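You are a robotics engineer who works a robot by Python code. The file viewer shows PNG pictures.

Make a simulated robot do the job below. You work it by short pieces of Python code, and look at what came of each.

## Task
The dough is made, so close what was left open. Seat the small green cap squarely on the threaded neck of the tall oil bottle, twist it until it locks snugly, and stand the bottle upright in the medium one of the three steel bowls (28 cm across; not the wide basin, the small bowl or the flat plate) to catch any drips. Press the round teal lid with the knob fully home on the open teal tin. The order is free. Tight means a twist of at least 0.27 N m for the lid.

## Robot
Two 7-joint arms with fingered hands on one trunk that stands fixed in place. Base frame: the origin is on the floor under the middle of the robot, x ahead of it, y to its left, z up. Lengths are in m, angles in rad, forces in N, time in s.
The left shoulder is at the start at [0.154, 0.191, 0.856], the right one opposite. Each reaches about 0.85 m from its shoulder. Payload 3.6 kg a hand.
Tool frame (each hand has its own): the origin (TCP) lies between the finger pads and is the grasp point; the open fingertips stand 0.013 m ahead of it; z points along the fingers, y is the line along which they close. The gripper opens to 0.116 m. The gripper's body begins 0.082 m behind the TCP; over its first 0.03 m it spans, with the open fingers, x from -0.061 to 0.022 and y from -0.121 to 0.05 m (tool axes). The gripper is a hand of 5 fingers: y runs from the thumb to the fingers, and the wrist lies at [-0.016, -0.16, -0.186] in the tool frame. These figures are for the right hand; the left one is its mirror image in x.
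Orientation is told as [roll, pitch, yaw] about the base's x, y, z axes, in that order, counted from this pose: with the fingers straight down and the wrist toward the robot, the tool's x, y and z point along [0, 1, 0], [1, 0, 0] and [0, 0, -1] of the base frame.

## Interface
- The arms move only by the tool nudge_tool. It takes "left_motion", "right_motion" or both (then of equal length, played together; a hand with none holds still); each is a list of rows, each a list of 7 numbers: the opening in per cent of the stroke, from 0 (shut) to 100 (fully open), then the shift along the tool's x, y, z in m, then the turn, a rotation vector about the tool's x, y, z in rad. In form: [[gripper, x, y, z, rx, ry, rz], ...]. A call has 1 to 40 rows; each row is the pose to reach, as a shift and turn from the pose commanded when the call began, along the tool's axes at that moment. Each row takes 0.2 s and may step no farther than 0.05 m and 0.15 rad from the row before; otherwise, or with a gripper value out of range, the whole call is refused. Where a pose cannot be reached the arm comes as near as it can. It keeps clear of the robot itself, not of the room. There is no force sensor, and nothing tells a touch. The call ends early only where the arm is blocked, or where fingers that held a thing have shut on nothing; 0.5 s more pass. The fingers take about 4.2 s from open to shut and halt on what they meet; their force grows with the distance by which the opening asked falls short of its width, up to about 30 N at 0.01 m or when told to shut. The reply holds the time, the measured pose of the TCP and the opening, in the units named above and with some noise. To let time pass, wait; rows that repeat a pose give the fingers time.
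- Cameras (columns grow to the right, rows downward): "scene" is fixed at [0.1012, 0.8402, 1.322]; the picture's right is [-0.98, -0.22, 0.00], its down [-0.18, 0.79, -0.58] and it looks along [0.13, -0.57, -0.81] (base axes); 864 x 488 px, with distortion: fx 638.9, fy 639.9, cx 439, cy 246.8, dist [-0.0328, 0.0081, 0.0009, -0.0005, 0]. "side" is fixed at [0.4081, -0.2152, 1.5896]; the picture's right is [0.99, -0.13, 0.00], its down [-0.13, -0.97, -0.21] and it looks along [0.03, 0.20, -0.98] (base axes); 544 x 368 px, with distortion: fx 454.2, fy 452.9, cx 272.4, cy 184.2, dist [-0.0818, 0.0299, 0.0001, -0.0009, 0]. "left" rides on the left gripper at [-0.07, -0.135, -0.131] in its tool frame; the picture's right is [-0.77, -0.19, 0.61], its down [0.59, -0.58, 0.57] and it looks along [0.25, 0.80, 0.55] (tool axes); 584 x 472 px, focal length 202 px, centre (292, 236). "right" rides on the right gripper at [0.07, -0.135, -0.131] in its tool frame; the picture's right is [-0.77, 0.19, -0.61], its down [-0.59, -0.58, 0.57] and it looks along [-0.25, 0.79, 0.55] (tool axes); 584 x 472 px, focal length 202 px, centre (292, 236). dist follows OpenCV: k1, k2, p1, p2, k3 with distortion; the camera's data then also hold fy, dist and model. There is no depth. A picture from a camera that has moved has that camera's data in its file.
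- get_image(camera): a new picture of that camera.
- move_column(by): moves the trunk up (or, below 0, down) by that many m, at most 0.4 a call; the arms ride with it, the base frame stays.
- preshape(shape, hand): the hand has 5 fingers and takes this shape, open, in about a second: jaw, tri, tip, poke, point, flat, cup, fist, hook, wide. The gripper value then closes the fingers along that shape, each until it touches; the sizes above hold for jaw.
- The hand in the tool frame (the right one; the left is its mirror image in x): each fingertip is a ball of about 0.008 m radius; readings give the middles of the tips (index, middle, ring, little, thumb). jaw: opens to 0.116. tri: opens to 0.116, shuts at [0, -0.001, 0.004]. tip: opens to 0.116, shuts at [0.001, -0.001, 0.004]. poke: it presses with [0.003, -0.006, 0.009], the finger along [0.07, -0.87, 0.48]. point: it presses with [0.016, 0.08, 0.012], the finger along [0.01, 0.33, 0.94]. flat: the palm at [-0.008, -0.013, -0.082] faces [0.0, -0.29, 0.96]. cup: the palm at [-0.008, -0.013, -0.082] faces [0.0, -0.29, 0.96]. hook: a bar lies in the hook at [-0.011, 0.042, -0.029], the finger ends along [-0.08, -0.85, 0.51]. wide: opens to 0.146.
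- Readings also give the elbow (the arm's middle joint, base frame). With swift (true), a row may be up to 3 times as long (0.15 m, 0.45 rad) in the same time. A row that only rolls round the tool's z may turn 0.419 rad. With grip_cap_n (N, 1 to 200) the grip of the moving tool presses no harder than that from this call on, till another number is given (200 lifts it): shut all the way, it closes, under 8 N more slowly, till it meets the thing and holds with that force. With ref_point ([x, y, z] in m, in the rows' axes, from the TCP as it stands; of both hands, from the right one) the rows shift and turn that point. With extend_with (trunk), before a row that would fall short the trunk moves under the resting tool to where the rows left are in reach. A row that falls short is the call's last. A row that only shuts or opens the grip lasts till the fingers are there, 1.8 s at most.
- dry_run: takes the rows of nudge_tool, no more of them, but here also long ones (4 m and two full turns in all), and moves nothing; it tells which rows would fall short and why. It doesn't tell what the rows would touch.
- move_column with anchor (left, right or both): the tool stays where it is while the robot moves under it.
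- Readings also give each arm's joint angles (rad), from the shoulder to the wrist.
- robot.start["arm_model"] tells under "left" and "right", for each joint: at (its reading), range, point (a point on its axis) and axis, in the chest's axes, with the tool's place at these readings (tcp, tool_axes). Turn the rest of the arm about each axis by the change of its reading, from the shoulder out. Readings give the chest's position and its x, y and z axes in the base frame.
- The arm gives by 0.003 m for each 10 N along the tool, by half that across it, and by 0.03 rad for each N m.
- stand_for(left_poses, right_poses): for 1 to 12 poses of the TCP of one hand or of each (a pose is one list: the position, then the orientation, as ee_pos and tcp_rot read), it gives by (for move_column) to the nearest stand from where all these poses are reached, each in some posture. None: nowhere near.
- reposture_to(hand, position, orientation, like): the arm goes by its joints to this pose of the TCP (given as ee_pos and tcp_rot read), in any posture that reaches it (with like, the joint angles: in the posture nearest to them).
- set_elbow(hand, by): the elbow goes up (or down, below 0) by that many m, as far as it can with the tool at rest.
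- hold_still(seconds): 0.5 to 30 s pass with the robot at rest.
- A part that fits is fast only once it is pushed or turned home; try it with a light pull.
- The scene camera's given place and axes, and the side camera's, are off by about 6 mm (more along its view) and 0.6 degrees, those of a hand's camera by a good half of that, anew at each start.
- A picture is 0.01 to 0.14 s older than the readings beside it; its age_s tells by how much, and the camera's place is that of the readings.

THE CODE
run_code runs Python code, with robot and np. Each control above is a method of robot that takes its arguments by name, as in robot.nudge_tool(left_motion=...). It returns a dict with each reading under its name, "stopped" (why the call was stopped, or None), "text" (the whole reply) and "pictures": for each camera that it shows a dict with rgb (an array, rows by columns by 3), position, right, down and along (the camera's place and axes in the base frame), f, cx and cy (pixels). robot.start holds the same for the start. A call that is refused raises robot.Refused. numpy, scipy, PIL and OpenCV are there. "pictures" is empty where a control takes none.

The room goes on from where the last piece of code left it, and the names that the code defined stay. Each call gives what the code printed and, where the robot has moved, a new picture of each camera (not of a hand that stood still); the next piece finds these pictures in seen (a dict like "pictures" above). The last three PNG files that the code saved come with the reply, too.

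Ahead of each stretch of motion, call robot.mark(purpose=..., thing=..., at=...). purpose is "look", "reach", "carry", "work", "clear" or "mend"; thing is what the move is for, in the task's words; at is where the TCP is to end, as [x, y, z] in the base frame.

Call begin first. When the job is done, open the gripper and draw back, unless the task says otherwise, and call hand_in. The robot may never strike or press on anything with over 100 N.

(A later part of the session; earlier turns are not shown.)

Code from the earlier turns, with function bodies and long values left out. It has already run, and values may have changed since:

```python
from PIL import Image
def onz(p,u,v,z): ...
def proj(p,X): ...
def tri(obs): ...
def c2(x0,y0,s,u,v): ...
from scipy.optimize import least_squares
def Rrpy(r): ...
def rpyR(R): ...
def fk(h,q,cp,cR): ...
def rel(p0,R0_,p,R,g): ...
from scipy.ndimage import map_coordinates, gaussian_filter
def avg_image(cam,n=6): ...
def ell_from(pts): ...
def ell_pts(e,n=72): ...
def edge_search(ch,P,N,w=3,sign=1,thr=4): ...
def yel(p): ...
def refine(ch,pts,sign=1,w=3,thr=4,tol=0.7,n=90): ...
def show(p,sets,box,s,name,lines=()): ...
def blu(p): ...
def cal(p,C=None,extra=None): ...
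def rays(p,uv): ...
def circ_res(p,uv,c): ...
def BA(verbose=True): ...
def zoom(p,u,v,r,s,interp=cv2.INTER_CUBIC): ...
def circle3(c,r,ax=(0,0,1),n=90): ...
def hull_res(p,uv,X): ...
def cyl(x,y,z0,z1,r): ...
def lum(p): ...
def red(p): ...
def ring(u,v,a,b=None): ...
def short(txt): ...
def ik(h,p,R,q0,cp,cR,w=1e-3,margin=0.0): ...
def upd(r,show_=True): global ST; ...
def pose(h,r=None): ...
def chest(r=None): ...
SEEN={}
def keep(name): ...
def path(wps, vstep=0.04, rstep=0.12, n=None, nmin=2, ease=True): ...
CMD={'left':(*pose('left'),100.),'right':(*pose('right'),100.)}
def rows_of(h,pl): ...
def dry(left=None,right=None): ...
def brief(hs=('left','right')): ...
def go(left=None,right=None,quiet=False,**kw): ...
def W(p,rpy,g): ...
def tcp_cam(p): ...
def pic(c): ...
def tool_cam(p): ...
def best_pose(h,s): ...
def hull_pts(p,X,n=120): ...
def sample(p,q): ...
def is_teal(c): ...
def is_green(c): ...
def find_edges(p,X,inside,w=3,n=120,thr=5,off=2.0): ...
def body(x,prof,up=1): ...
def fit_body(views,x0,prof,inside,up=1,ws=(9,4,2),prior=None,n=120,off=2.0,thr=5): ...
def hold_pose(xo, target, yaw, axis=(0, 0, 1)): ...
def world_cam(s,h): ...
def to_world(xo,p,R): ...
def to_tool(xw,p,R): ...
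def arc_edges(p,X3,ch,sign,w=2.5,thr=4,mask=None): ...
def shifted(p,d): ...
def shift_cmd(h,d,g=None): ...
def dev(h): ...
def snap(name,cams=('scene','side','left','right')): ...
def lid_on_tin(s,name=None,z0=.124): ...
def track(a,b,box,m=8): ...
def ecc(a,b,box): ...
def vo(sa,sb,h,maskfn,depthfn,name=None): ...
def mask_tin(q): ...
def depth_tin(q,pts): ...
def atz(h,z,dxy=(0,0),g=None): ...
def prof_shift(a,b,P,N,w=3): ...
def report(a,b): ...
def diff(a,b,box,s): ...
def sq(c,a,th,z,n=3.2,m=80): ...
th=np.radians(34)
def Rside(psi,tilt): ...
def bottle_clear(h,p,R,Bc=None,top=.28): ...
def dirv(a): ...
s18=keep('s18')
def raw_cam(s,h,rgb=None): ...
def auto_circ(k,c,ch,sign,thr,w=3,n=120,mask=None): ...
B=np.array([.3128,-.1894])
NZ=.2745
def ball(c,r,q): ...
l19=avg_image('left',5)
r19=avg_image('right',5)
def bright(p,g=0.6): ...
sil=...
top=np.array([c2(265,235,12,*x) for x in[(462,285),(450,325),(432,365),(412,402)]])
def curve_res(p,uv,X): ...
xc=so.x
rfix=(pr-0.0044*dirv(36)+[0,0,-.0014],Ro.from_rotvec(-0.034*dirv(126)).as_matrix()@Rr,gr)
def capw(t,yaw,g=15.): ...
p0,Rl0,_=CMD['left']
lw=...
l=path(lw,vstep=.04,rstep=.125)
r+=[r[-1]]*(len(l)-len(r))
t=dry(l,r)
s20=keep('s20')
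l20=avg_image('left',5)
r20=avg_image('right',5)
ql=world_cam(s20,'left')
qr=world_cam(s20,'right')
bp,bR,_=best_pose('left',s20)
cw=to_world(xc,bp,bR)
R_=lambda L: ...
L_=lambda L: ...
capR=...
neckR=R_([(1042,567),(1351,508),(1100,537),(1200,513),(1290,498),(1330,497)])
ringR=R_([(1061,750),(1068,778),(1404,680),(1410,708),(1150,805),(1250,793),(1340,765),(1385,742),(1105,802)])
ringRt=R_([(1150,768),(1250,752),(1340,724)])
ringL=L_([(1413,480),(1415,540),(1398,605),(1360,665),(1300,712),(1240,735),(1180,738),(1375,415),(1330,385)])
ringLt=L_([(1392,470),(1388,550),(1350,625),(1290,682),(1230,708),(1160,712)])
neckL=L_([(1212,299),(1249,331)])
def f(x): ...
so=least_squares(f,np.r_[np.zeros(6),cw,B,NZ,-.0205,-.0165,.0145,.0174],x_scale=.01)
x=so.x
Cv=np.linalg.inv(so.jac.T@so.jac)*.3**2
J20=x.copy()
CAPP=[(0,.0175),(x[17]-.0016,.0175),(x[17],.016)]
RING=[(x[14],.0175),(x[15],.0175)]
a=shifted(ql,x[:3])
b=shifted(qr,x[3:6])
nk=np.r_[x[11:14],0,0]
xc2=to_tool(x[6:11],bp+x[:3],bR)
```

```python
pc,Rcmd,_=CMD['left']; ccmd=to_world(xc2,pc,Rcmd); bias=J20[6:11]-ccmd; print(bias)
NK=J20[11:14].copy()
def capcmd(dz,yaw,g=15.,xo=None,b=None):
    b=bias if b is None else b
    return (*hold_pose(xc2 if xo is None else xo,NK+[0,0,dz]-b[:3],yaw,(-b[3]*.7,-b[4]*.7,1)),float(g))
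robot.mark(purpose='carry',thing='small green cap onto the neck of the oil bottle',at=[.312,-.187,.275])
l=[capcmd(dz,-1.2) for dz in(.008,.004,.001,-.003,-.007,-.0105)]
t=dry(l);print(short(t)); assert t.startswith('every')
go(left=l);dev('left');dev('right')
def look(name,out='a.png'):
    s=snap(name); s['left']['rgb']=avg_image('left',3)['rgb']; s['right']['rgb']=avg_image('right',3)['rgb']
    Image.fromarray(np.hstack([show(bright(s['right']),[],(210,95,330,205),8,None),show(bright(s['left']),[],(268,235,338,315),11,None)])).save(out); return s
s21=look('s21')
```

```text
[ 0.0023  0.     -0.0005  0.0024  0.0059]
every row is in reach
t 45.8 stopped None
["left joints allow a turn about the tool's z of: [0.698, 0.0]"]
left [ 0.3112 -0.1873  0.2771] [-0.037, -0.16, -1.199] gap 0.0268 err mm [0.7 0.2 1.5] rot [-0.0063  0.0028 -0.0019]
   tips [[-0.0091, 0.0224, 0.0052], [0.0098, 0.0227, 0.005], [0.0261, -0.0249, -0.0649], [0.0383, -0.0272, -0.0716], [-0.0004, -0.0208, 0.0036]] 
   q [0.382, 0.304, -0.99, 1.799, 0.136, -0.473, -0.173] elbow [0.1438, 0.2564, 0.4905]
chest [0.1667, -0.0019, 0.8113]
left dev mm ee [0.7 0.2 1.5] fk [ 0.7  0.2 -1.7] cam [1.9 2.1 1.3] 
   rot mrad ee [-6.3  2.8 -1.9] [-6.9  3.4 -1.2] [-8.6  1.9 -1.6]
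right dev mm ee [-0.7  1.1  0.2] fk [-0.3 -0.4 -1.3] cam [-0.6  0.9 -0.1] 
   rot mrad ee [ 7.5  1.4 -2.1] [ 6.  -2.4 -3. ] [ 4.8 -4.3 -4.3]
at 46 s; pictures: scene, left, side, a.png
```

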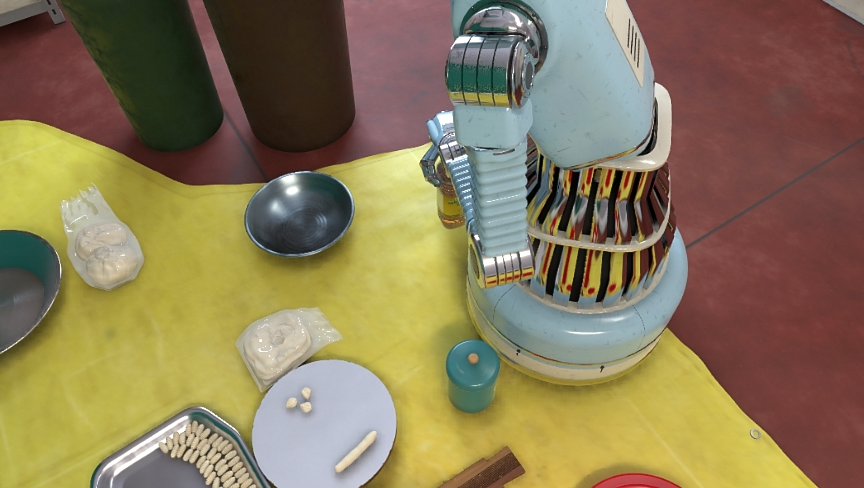

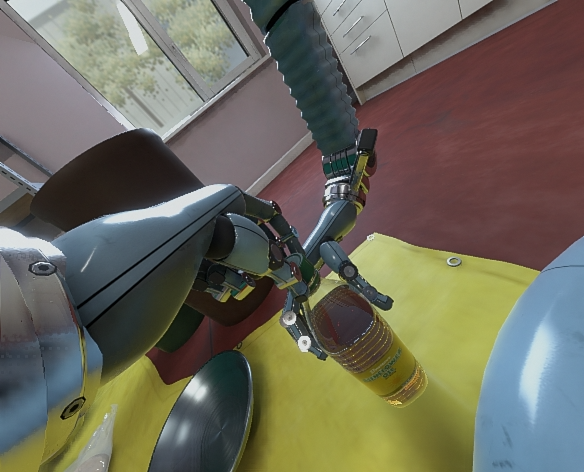

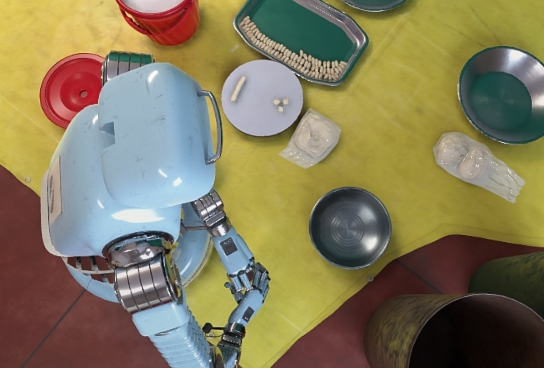

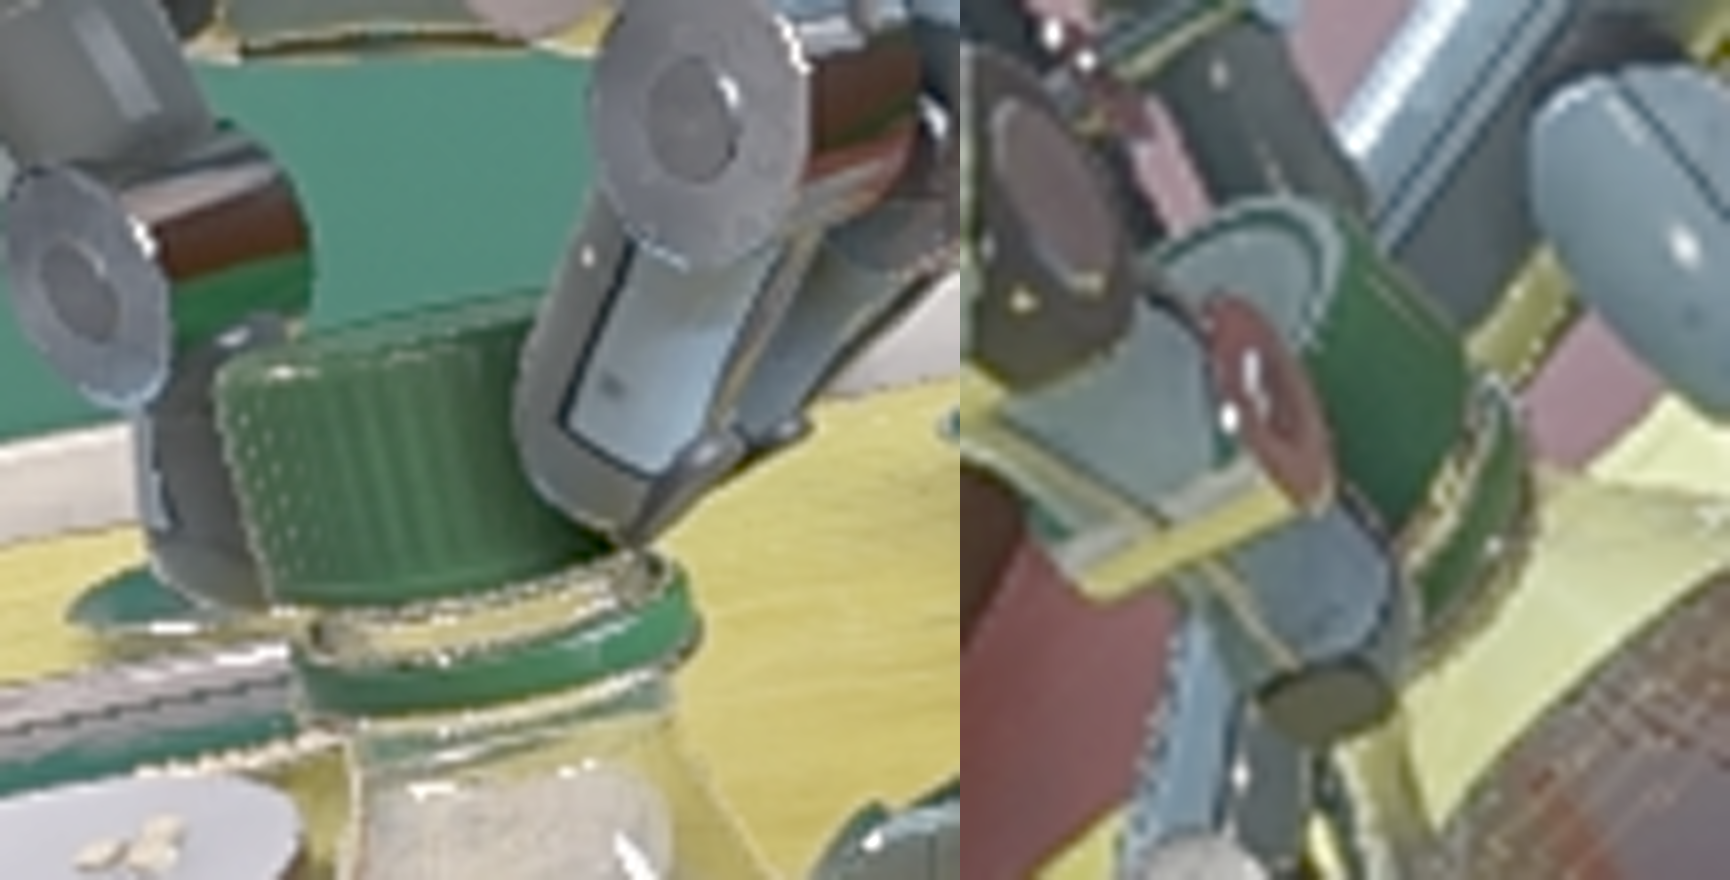

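```python
qr20=shifted(qr,J20[3:6])
def cap_gap(s,angs=(-30,-15,0,15)):
    p=s['right']; d=ecc(r20,p,(250,176,292,192)); out=[]
    a0=np.degrees(np.arctan2(*(qr20['position'][:2]-NK[:2])[::-1]))
    zs=np.arange(-.024,.014,.0001)
    for a in angs:
        G=0
        for da in(-5,-2.5,0,2.5,5):
            X=NK+.0175*dirv(a0+a+da)+np.outer(zs,[0,0,1]); G=G+sample(p,proj(qr20,X)+d)/5
        g=np.gradient(gaussian_filter(G[:,0],3)); m=(zs>-.0162)&(zs<-.006); i=np.argmin(np.where(m,g,9)); 
        g2=np.gradient(gaussian_filter(G[:,2],3)); m=(zs>-.002)&(zs<.0125); j=np.argmax(np.where(m,g2,-9))
        out.append((round(zs[i]*1e3,1).item(),round(zs[j]*1e3,1).item()))
    print('neck shift px',d,'cap (bottom, top) rel. neck top mm',out)
cap_gap(s21)
robot.mark(purpose='work',thing='small green cap on the oil bottle',at=[.312,-.187,.272])
go(left=[capcmd(dz,-1.2) for dz in(-.0125,-.0145)]);dev('left');dev('right')
s22=look('s22');cap_gap(s22)
```

```text
neck shift px [ 0.22 -0.11] cap (bottom, top) rel. neck top mm [(-12.3, 5.6), (-11.0, 6.9), (-11.1, 8.9), (-11.1, 6.7)]
t 46.6 stopped None
["left joints allow a turn about the tool's z of: [0.698, 0.0]"]
left [ 0.3121 -0.1857  0.2748] [-0.034, -0.162, -1.196] gap 0.0269 err mm [1.6 1.8 3.2] rot [-0.0071 -0.0007  0.0016]
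   tips [[-0.0091, 0.0224, 0.0052], [0.0098, 0.0227, 0.005], [0.0261, -0.0249, -0.0649], [0.0383, -0.0272, -0.0716], [-0.0004, -0.0208, 0.0036]] 
   q [0.38, 0.3, -0.988, 1.796, 0.133, -0.471, -0.175] elbow [0.143, 0.2514, 0.4917]
chest [0.1664, -0.0017, 0.8114]
left dev mm ee [1.6 1.8 3.2] fk [ 1.2 -0.4  2.4] cam [1.4 0.5 2.5] 
   rot mrad ee [-7.1 -0.7  1.6] [-7.5  0.9  1. ] [-6.7  2.5 -0.5]
right dev mm ee [-0.5  0.9  0.2] fk [-0.2 -0.6 -1.2] cam [-0.5  0.6 -0. ] 
   rot mrad ee [ 7.5  1.4 -2.1] [ 6.4 -1.9 -3.8] [ 4.4 -4.2 -4.2]
neck shift px [ 0.36 -0.08] cap (bottom, top) rel. neck top mm [(-11.1, 5.5), (-10.9, 8.8), (-11.2, 8.8), (-11.2, 6.7)]
at 47 s; pictures: scene, side, a.png
```

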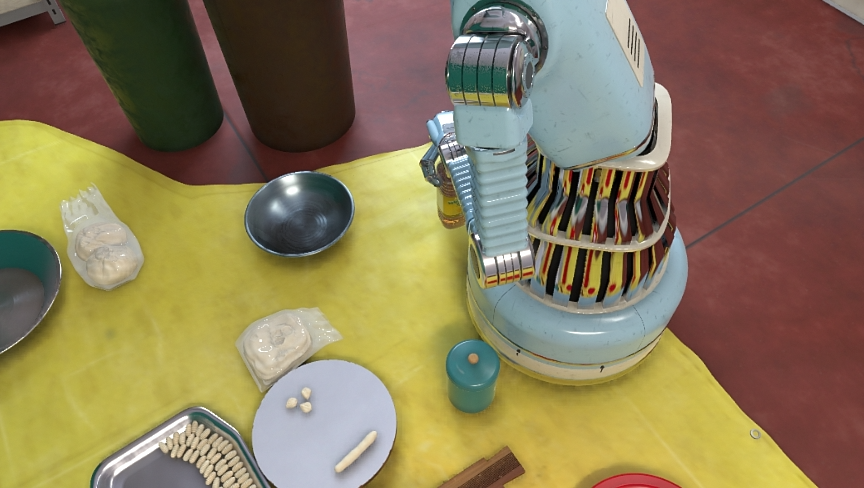

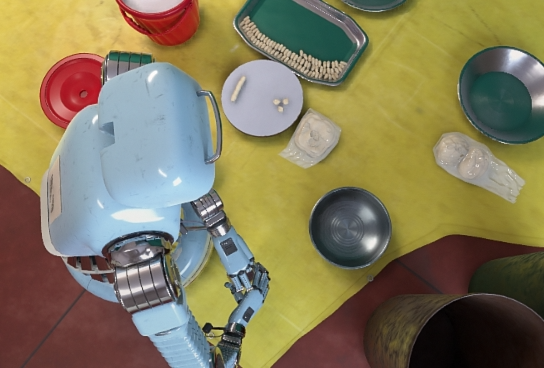

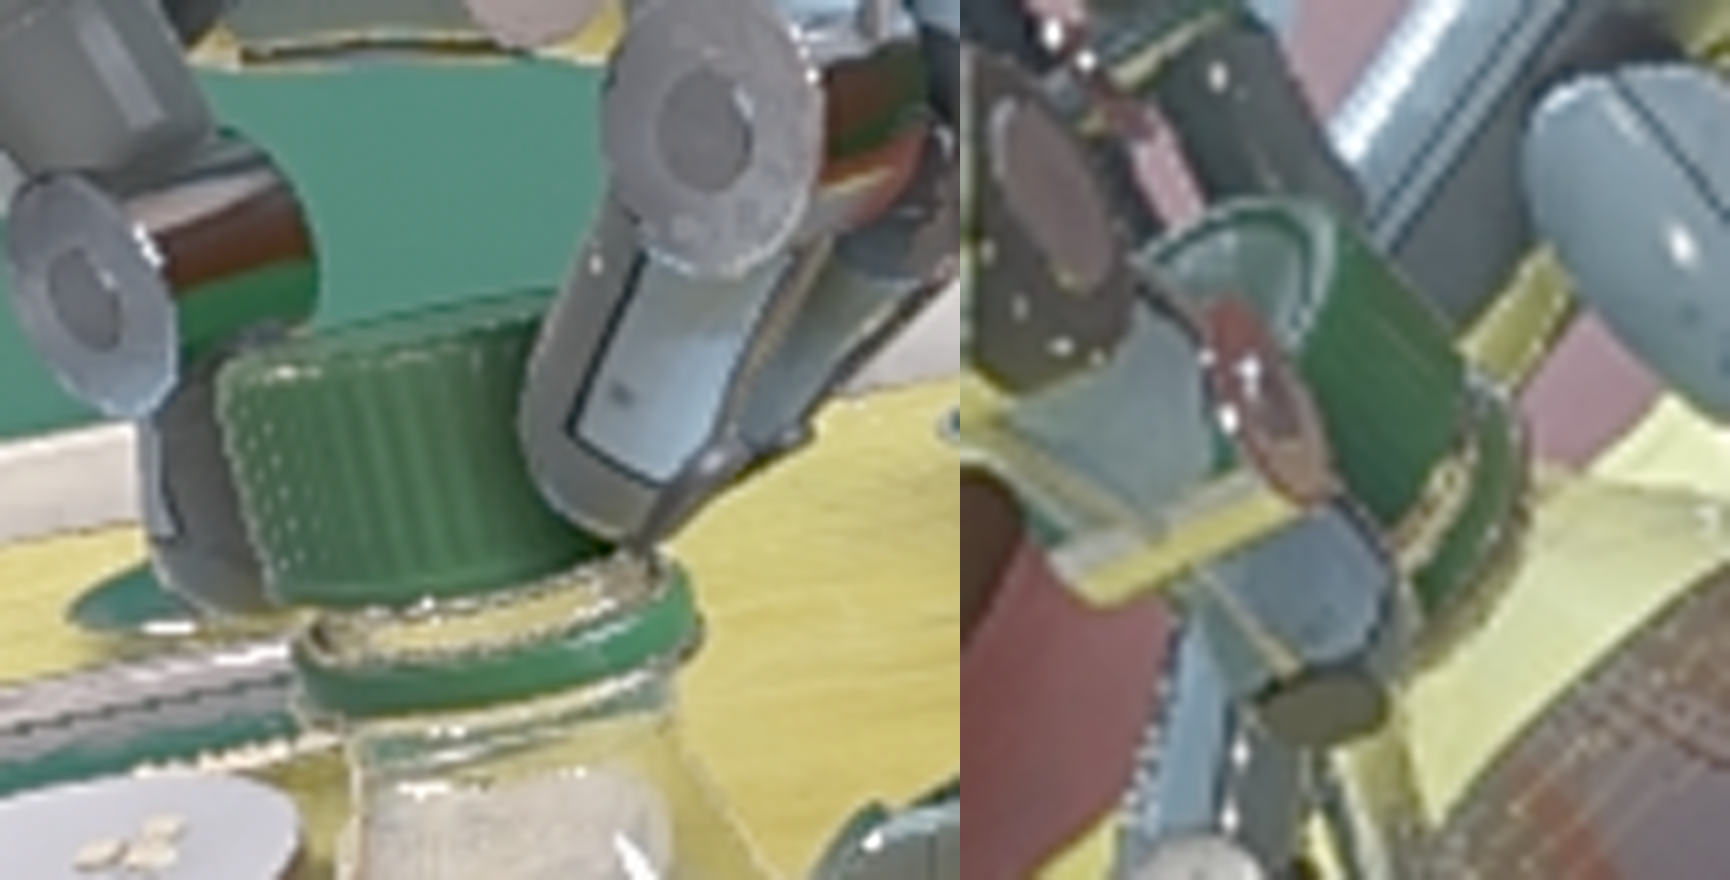

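```python
def eased(a,b,step):
    n=int(np.ceil(abs(b-a)/step+1)); w=np.ones(n); w[0]=w[-1]=.5
    return a+(b-a)*np.cumsum(w)/w.sum()
ys=eased(-1.2,-2.82,.145)
l=[capcmd(-.0135-.001*i/len(ys),y) for i,y in enumerate(ys)]
t=dry(l);print(len(l),short(t)); assert t.startswith('every')
robot.mark(purpose='work',thing='twist the small green cap clockwise',at=[.312,-.189,.273])
go(left=l);dev('left');dev('right')
s23=look('s23');cap_gap(s23)
```

```text
13 every row is in reach
t 50.1 stopped None
["left joints allow a turn about the tool's z of: [0.175, -0.873]"]
left [ 0.3152 -0.1903  0.2733] [-0.032, -0.166, -2.819] gap 0.0277 err mm [2.4 0.1 1.7] rot [-0.0095  0.0079 -0.0016]
   tips [[-0.0084, 0.0215, 0.0051], [0.01, 0.0238, 0.0053], [0.0261, -0.0249, -0.0649], [0.0383, -0.0272, -0.0716], [0.0013, -0.0239, 0.0043]] 
   q [1.429, -0.026, -1.452, 0.749, 1.984, -1.318, -1.965] elbow [0.4045, 0.0747, 0.5789]
chest [0.1669, -0.0018, 0.8108]
left dev mm ee [2.4 0.1 1.7] fk [1.8 0.2 0.9] cam [3.1 1.4 0.4] 
   rot mrad ee [-9.5  7.9 -1.6] [-10.2   6.4  -1.6] [-9.8  8.4 -1.7]
right dev mm ee [-1.7 -0.  -1.4] fk [-0.6 -0.6 -1.6] cam [-0.8  0.3 -0.1] 
   rot mrad ee [ 5.3 -2.5 -4.3] [ 5.5 -2.  -5.7] [ 4.  -5.  -5.4]
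neck shift px [ 0.12 -0.09] cap (bottom, top) rel. neck top mm [(-12.4, -1.9), (-12.3, 4.0), (-12.3, 11.0), (-12.4, 11.7)]
at 50 s; pictures: scene, left, side, a.png
```

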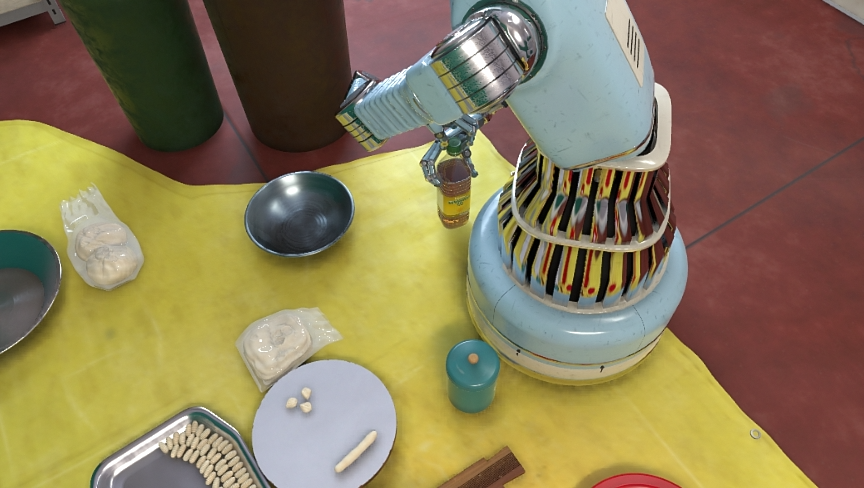

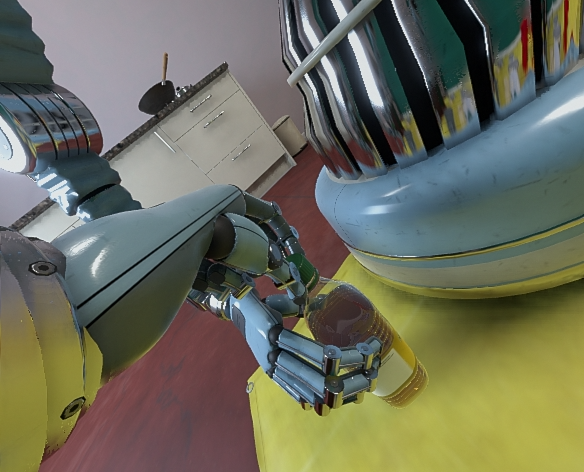

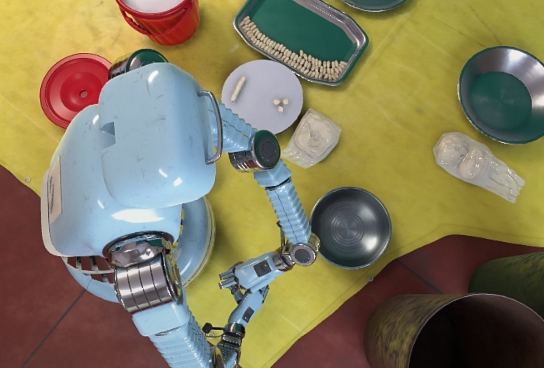

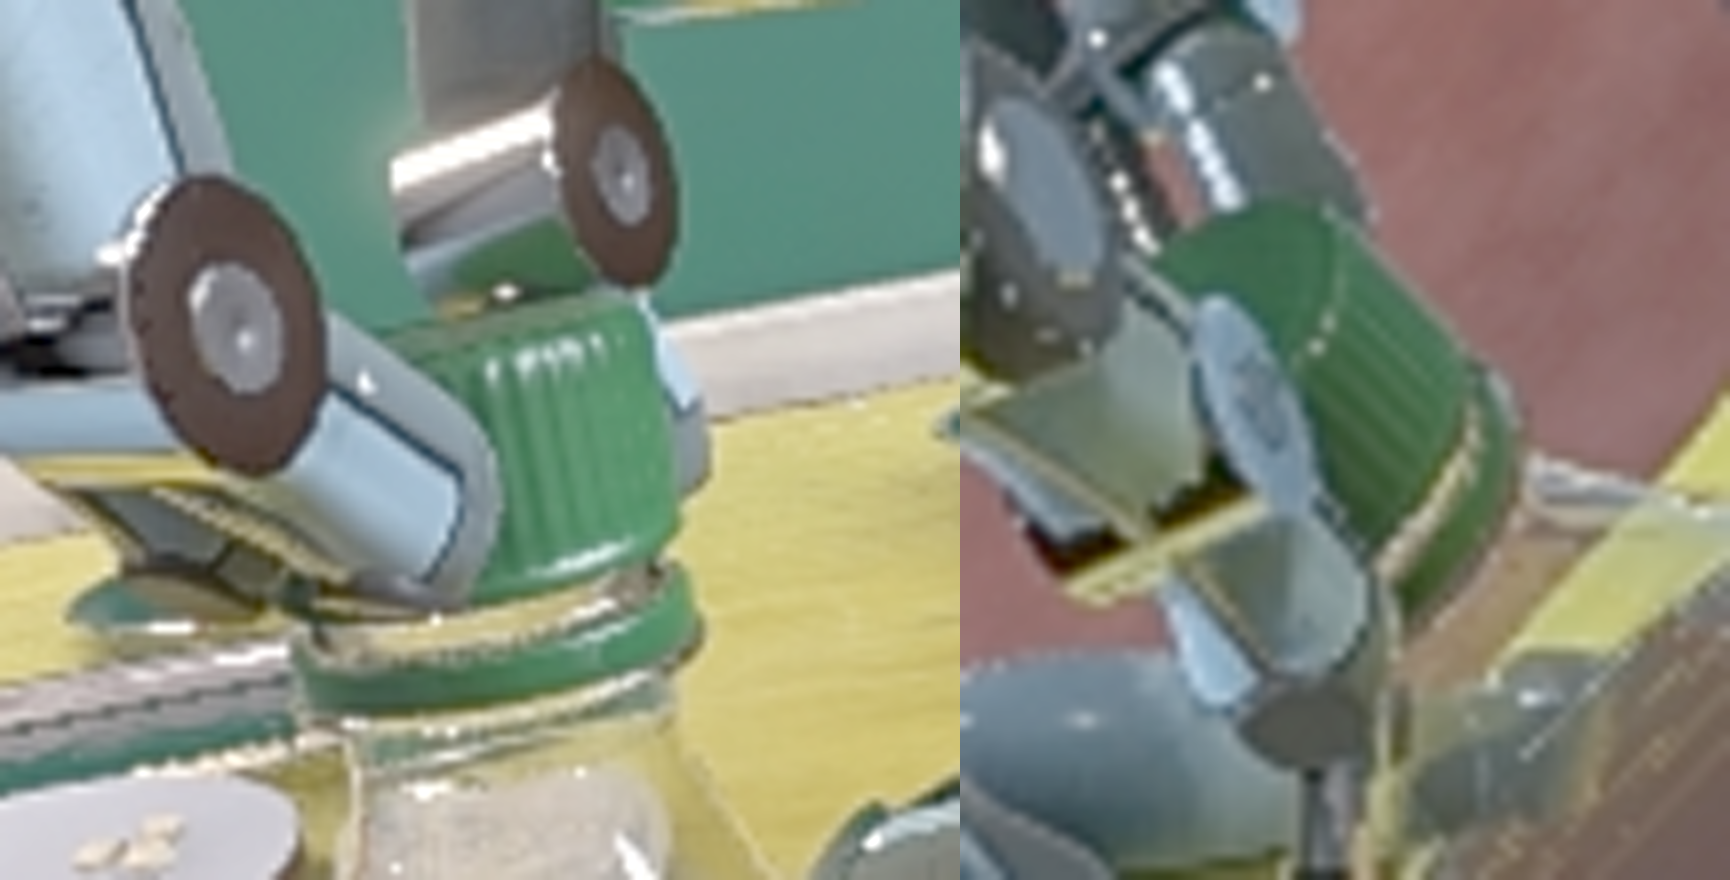

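```python
xg=np.array([-.0003,.001,.0156,0,0])
b2=np.array([.0019,.0000,-.0003,.004,.009])
def G(dz,yaw,g,f=1.): return capcmd(dz,yaw,g,xo=xc2*(1-f)+xg*f,b=bias*(1-f)+b2*f)
for ya,yb in((-.85,-3.1),):
    l=[G(-.0123,y,40) for y in(-2.8,-2,-1.2,-.95,-.9,-.85,-.8,-.75)]; print(short(dry(l)))
    l=[G(-.014,y,40) for y in(-2.8,-2.85,-2.9,-2.95,-3,-3.05,-3.1)]; print(short(dry(l)))
YA,YB=-.85,-2.88
def back_rows(dz,y0,y1,blend=False):
    p,R,_=CMD['left']; ys=eased(y0,y1,.14); n=len(ys)
    rows=[G(dz,y0,15.,0. if blend else 1.)]
    rows.append((rows[0][0],rows[0][1],37.))
    for i,y in enumerate(ys): rows.append(G(dz,y,42. if i<n-2 else(39.,36.)[i-n+2],min(1,(i+1)/7) if blend else 1.))
    rows.append((rows[-1][0],rows[-1][1],15.)); return rows
def twist_rows(dz,y0,y1,push=.0008,step=.145):
    ys=eased(y0,y1,step); return [G(max(dz+.00075*(y-y0),-.0163)-push*min(1,(i+1)/3),y,15.) for i,y in enumerate(ys)]
l=back_rows(-.0123,-2.82,YA,True)+twist_rows(-.0123,YA,YB)
t=dry(l);print(len(l),short(t)); assert t.startswith('every')
go(left=l);dev('left');dev('right')
s24=look('s24');cap_gap(s24)
```

```text
every row is in reach
every row is in reach
34 every row is in reach
t 60.5 stopped None
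["left joints allow a turn about the tool's z of: [0.175, -2.094]"]
left [ 0.3148 -0.1888  0.2777] [-0.008, -0.002, -2.878] gap 0.0286 err mm [3.2 1.3 1.1] rot [0.0009 0.0068 0.002 ]
   tips [[-0.0101, 0.0233, 0.0046], [0.0109, 0.0229, 0.0045], [0.0261, -0.0249, -0.0649], [0.0383, -0.0272, -0.0716], [0.0003, -0.022, 0.0051]] 
   q [1.766, -0.021, -2.014, 0.998, -0.637, 0.934, 1.148] elbow [0.4535, 0.0578, 0.6513]
chest [0.1666, -0.0022, 0.8114]
left dev mm ee [3.2 1.3 1.1] fk [ 3.   0.5 -0.1] cam [3.6 1.7 1.6] 
   rot mrad ee [0.9 6.8 2. ] [-1.2  4.5  1.3] [-1.   5.4  2.3]
right dev mm ee [-1.3  1.1 -1. ] fk [-1.3  0.9 -1.4] cam [-1.1  1.2 -1. ] 
   rot mrad ee [ 8.4 -5.2 -5.2] [ 9.9 -5.  -2.3] [ 8.6 -6.7 -5.4]
neck shift px [-0.06 -0.31] cap (bottom, top) rel. neck top mm [(-13.5, 3.9), (-13.4, 3.3), (-13.4, 0.1), (-13.5, 2.3)]
at 61 s; pictures: scene, left, side, a.png
```

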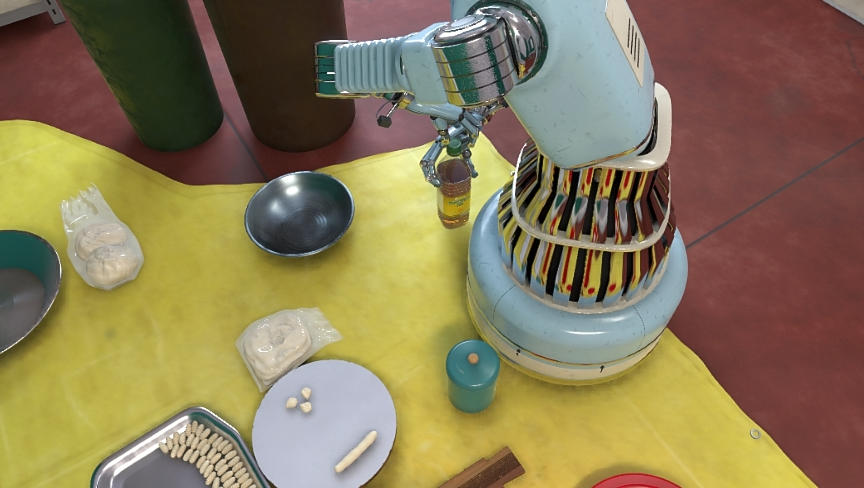

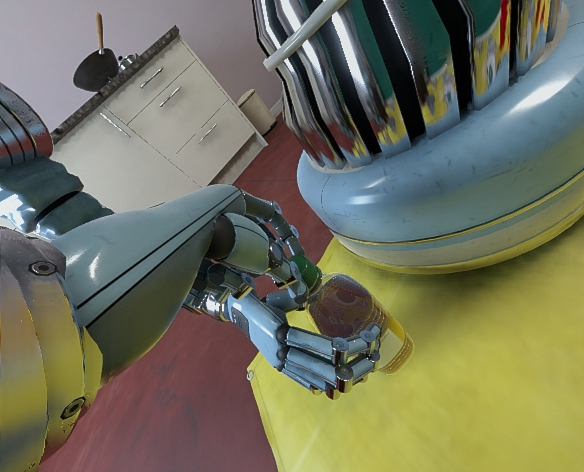

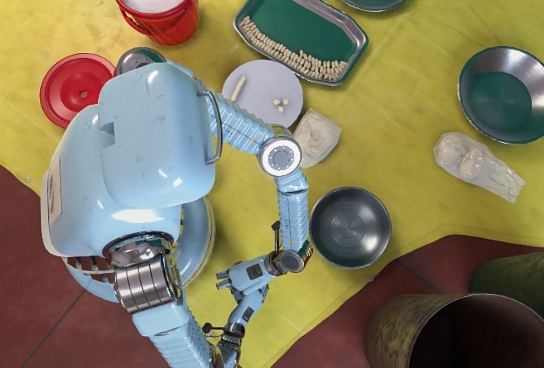

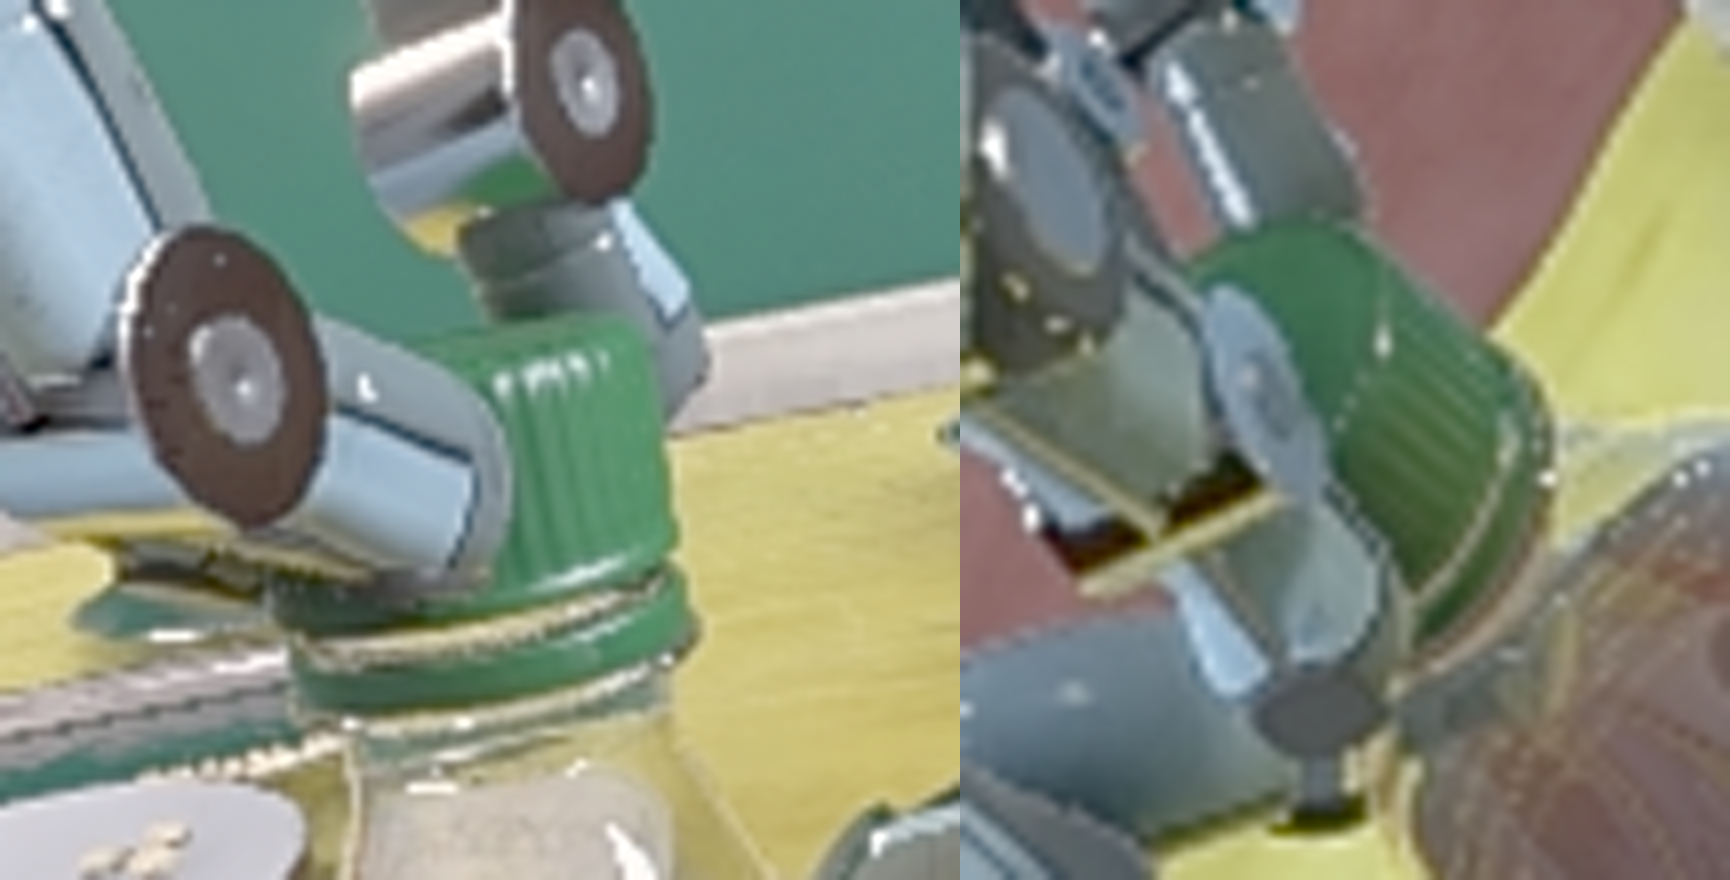

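```python
def twist_rows(dz,y0,y1,push=.0008,step=.145,g=15.):
    ys=eased(y0,y1,step); return [G(max(dz+.00063*(y-y0),-.0163)-push*min(1,(i+1)/3),y,g) for i,y in enumerate(ys)]
l=back_rows(-.0135,YB,YA)[1:]
l[0]=(CMD['left'][0],CMD['left'][1],37.)
l+=twist_rows(-.0135,YA,YB)
t=dry(l);print(len(l),short(t)); assert t.startswith('every')
go(left=l);dev('left');dev('right')
s25=look('s25');cap_gap(s25)
print('label in right cam',ecc(r20,s25['right'],(296,330,338,368)))
```

```text
33 every row is in reach
t 69.0 stopped None
["left joints allow a turn about the tool's z of: [0.175, -2.094]"]
left [ 0.3153 -0.1912  0.2785] [-0.002, -0.002, -2.874] gap 0.0219 err mm [ 3.7 -1.1  2.9] rot [-0.0049  0.0052  0.006 ]
   tips [[-0.01, 0.0225, 0.0052], [0.0101, 0.0124, 0.0028], [0.0261, -0.0249, -0.0649], [0.0383, -0.0272, -0.0716], [0.0058, -0.0163, 0.0033]] 
   q [1.803, -0.04, -2.077, 0.995, -0.531, 0.906, 1.101] elbow [0.4564, 0.0499, 0.6572]
chest [0.1668, -0.002, 0.8109]
left dev mm ee [ 3.7 -1.1  2.9] fk [ 3.8 -1.9  1.2] cam [ 5.  -0.8  0.9] 
   rot mrad ee [-4.9  5.2  6. ] [-6.1  4.4  7.9] [-5.1  4.1  7.2]
right dev mm ee [-0.9  6.5  0. ] fk [-1.2  5.6 -1.2] cam [-0.8  5.6 -0.3] 
   rot mrad ee [ 9.5 -6.9 -9.2] [ 9.8 -7.3 -8.6] [  5.5  -9.1 -10.2]
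neck shift px [-3.57 -1.98] cap (bottom, top) rel. neck top mm [(-14.0, -1.9), (-13.9, 11.0), (-13.8, -0.3), (-13.7, 11.8)]
label in right cam [ 1.37 -0.54]
at 69 s; pictures: scene, right, left, side, a.png
```

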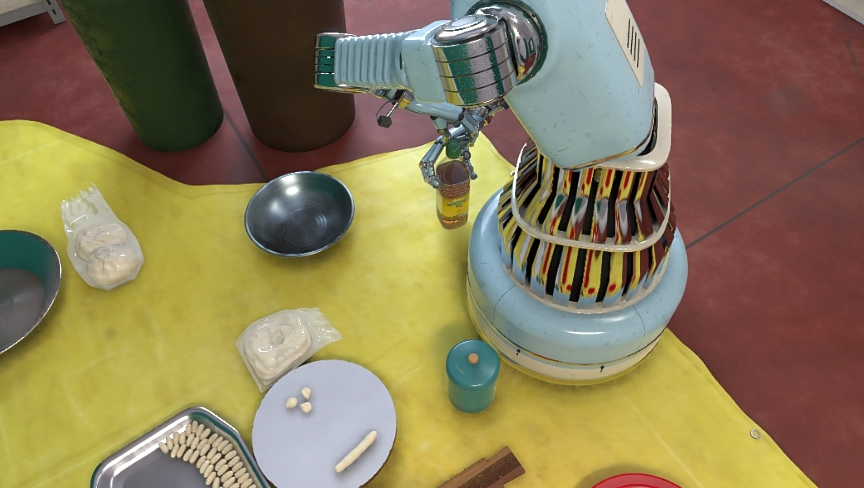

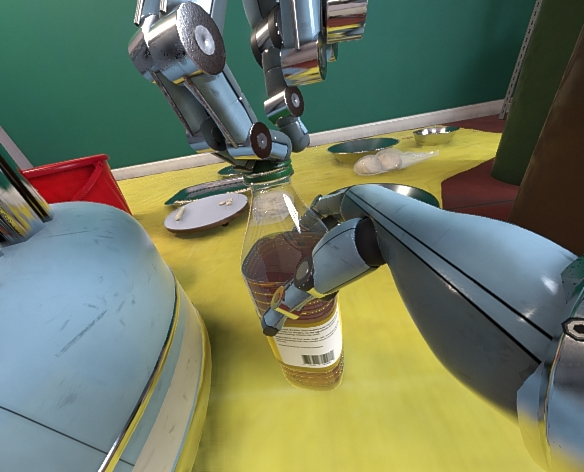

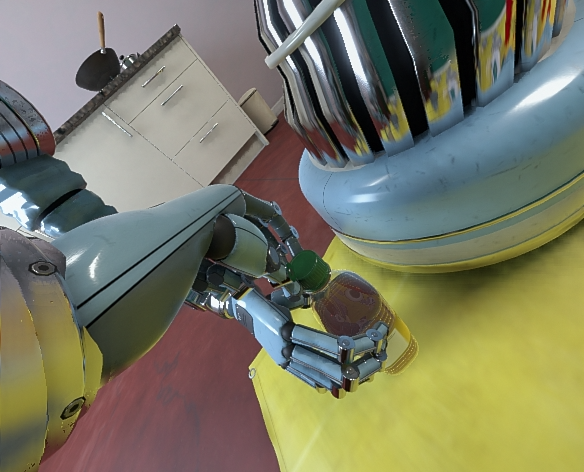

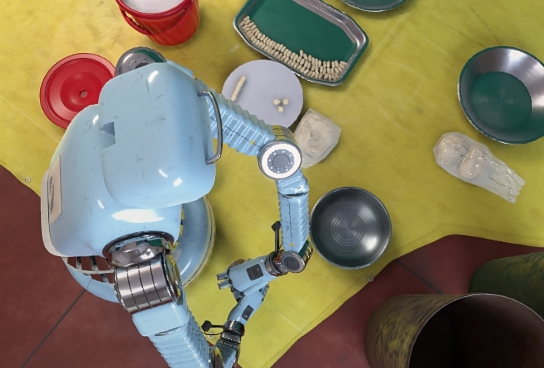

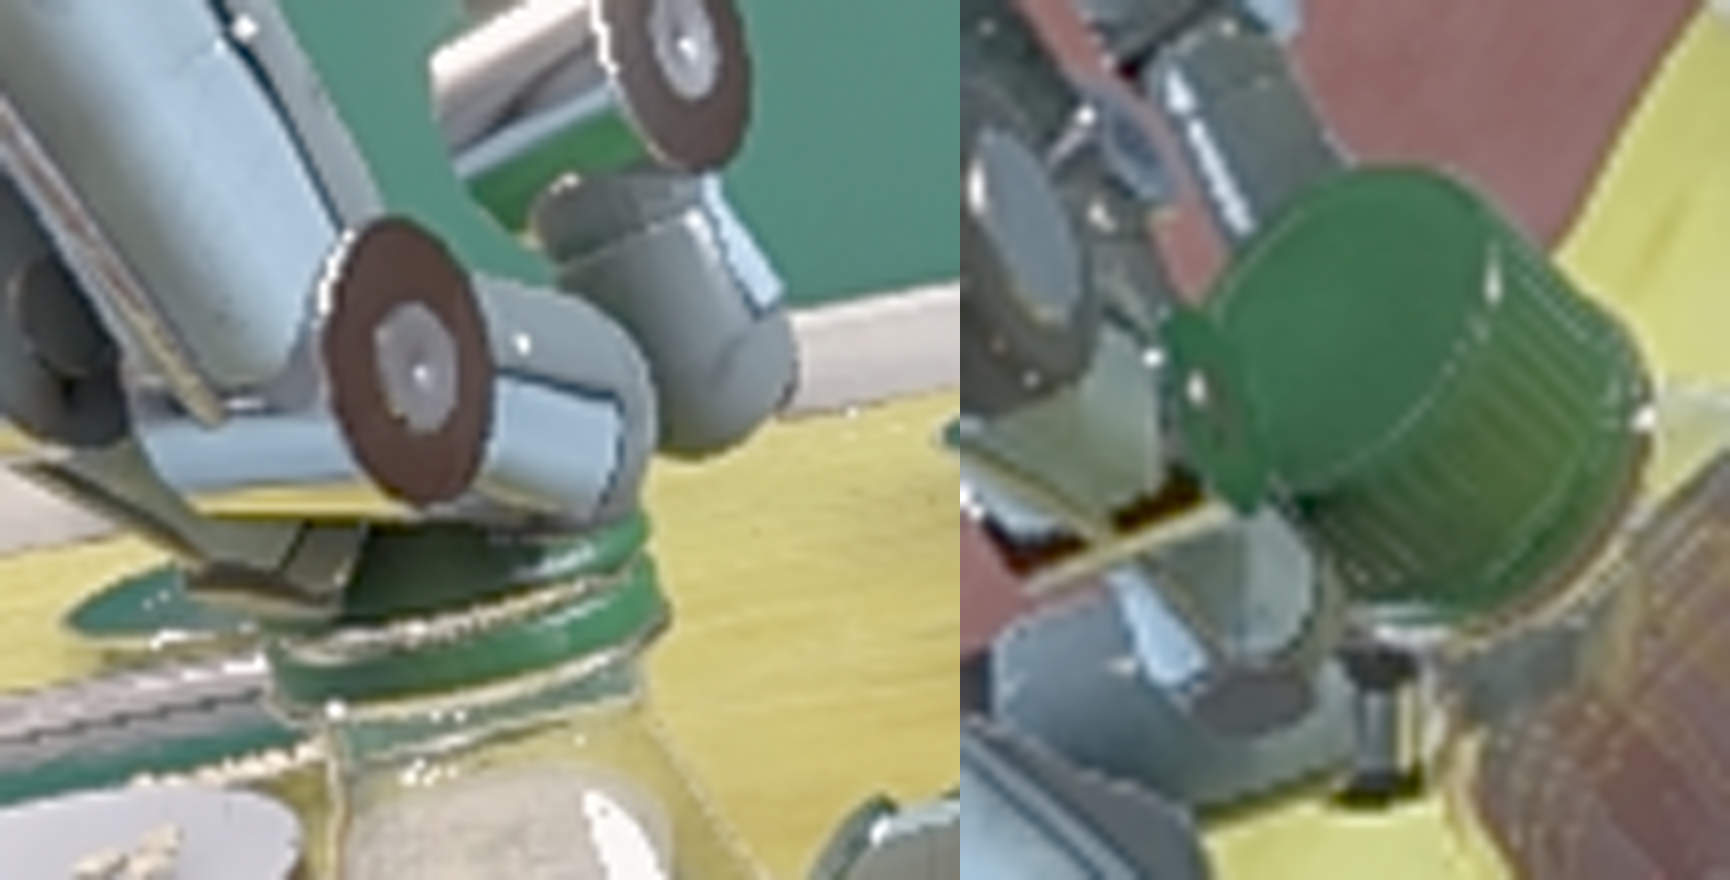

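```python
def unwrap(s,d=None):
    p=s['right']; d=ecc(r20,p,(250,176,292,192)) if d is None else d
    a0=np.degrees(np.arctan2(*(qr20['position'][:2]-NK[:2])[::-1])); zs=np.arange(-.006,-.026,-.00005); cols=[]
    for a in np.arange(-60,60,.4): cols.append(sample(p,proj(qr20,NK+.0175*dirv(a0+a)+np.outer(zs,[0,0,1]))+d))
    return np.array(cols).transpose(1,0,2),zs
ims=[]
for n in('s22','s23','s24','s25'):
    U,zs=unwrap(SEEN[n]); ims.append((255*(U/255)**.6).astype(np.uint8))
    pr_=U[:,100:200,0].mean(1); g=np.gradient(gaussian_filter(pr_,4))
    cb=zs[np.argmax(np.where((zs>-.0155)&(zs<-.009),g,-9))]; rt_=zs[np.argmin(np.where((zs>-.018)&(zs<-.0145),g,9))]; rb=zs[np.argmax(np.where((zs>-.022)&(zs<-.018),g,-9))]
    print(n,'cap bottom',round(cb*1e3,2),'ring top',round(rt_*1e3,2),'ring bottom',round(rb*1e3,2),'cap to ring bottom',round((cb-rb)*1e3,2))
Image.fromarray(np.hstack(ims)).save('a.png')
Image.fromarray(np.hstack([show(SEEN[n]['scene'],[],(410,110,500,240),7,None) for n in('s24','s25')])).save('b.png')
print('bottle foot',ecc(s24['scene'],s25['scene'],(432,205,472,234)),ecc(s18['scene'],s24['scene'],(432,205,468,234)))
```

```text
s22 cap bottom -11.1 ring top -14.9 ring bottom -20.0 cap to ring bottom 8.9
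s23 cap bottom -12.35 ring top -14.85 ring bottom -20.0 cap to ring bottom 7.65
s24 cap bottom -13.45 ring top -14.85 ring bottom -20.0 cap to ring bottom 6.55
s25 cap bottom -13.8 ring top -14.85 ring bottom -19.8 cap to ring bottom 6.0
bottle foot [-1.05  0.66] [0.34 0.17]
at 69 s; pictures: a.png, b.png
```

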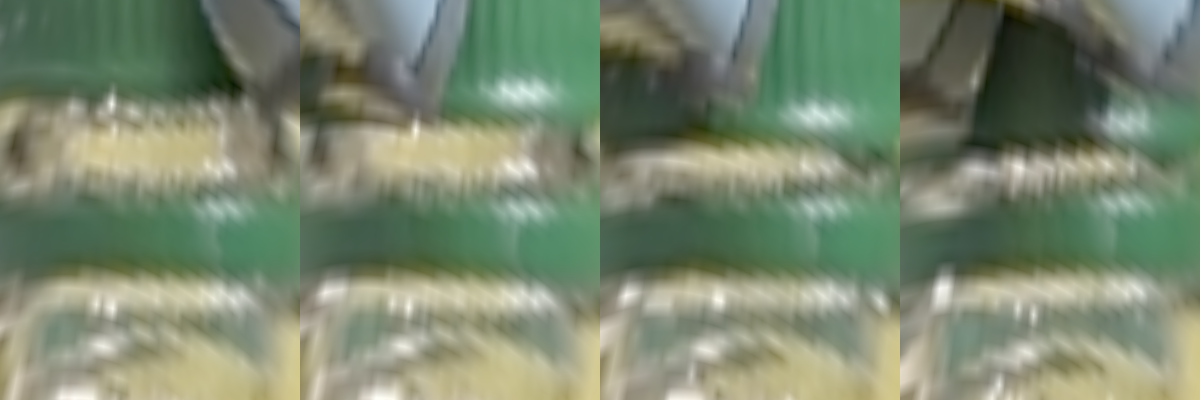

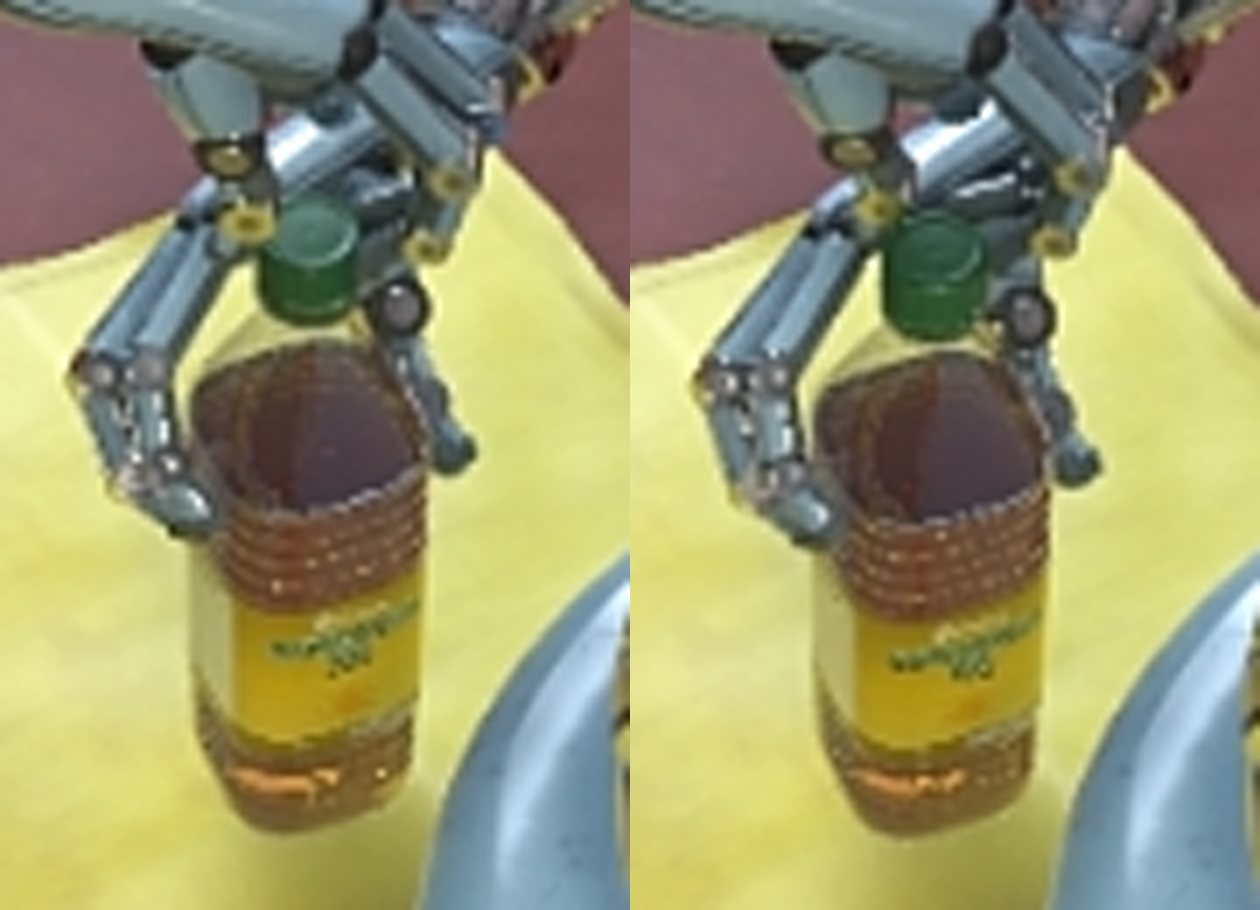

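```python
p,R,_=CMD['left']
l=[(p,R,48.)]+[G(-.0141,y,48.) for y in eased(YB,-2.3,.14)]
t=dry(l);print(len(l),short(t)); assert t.startswith('every')
robot.mark(purpose='work',thing='twist the small green cap tight',at=[.313,-.188,.276])
go(left=l);dev('left');dev('right')
s26=look('s26');cap_gap(s26)
print('label in right cam',ecc(r20,s26['right'],(296,330,338,368)),'foot',ecc(s24['scene'],s26['scene'],(432,205,472,234)))
print(ST['right_fingertips'])
```

```text
7 every row is in reach
t 72.0 stopped None
["left joints allow a turn about the tool's z of: [0.873, -1.571]"]
left [ 0.3139 -0.188   0.2774] [0.0, 0.005, -2.3] gap 0.0572 err mm [2.4 1.5 0.3] rot [-0.0026 -0.0005 -0.    ]
   tips [[-0.0089, 0.0362, 0.0051], [0.0091, 0.0348, 0.0041], [0.0252, -0.0274, -0.052], [0.0364, -0.0283, -0.0601], [0.0006, -0.0362, 0.0053]] 
   q [1.808, 0.201, -2.121, 1.463, -0.461, 0.239, 1.377] elbow [0.4861, 0.1165, 0.6699]
chest [0.1671, -0.002, 0.8108]
left dev mm ee [2.4 1.5 0.3] fk [ 1.4  0.4 -1.1] cam [3.8 1.5 0. ] 
   rot mrad ee [-2.6 -0.5 -0. ] [-2.2  1.  -0.2] [-2.8 -0.4 -0.6]
right dev mm ee [-0.7  1.8 -0.7] fk [ 0.3  0.  -1.6] cam [-0.5  0.6 -0.2] 
   rot mrad ee [ 9.5 -3.3 -3.2] [ 8.2 -3.4 -4.2] [ 7.2 -4.6 -3.9]
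neck shift px [ 0.74 -0.82] cap (bottom, top) rel. neck top mm [(-14.0, 8.3), (-13.9, -1.8), (-13.9, 8.2), (-13.7, 8.2)]
label in right cam [ 0.19 -0.67] foot [-0.92  0.05]
[[0.0089, 0.0482, 0.0051], [-0.0102, 0.0486, 0.0044], [-0.0271, 0.0476, -0.0002], [-0.0447, 0.0464, -0.0169], [0.0001, -0.0454, 0.0066]]
at 72 s; pictures: scene, right, left, side, a.png
```

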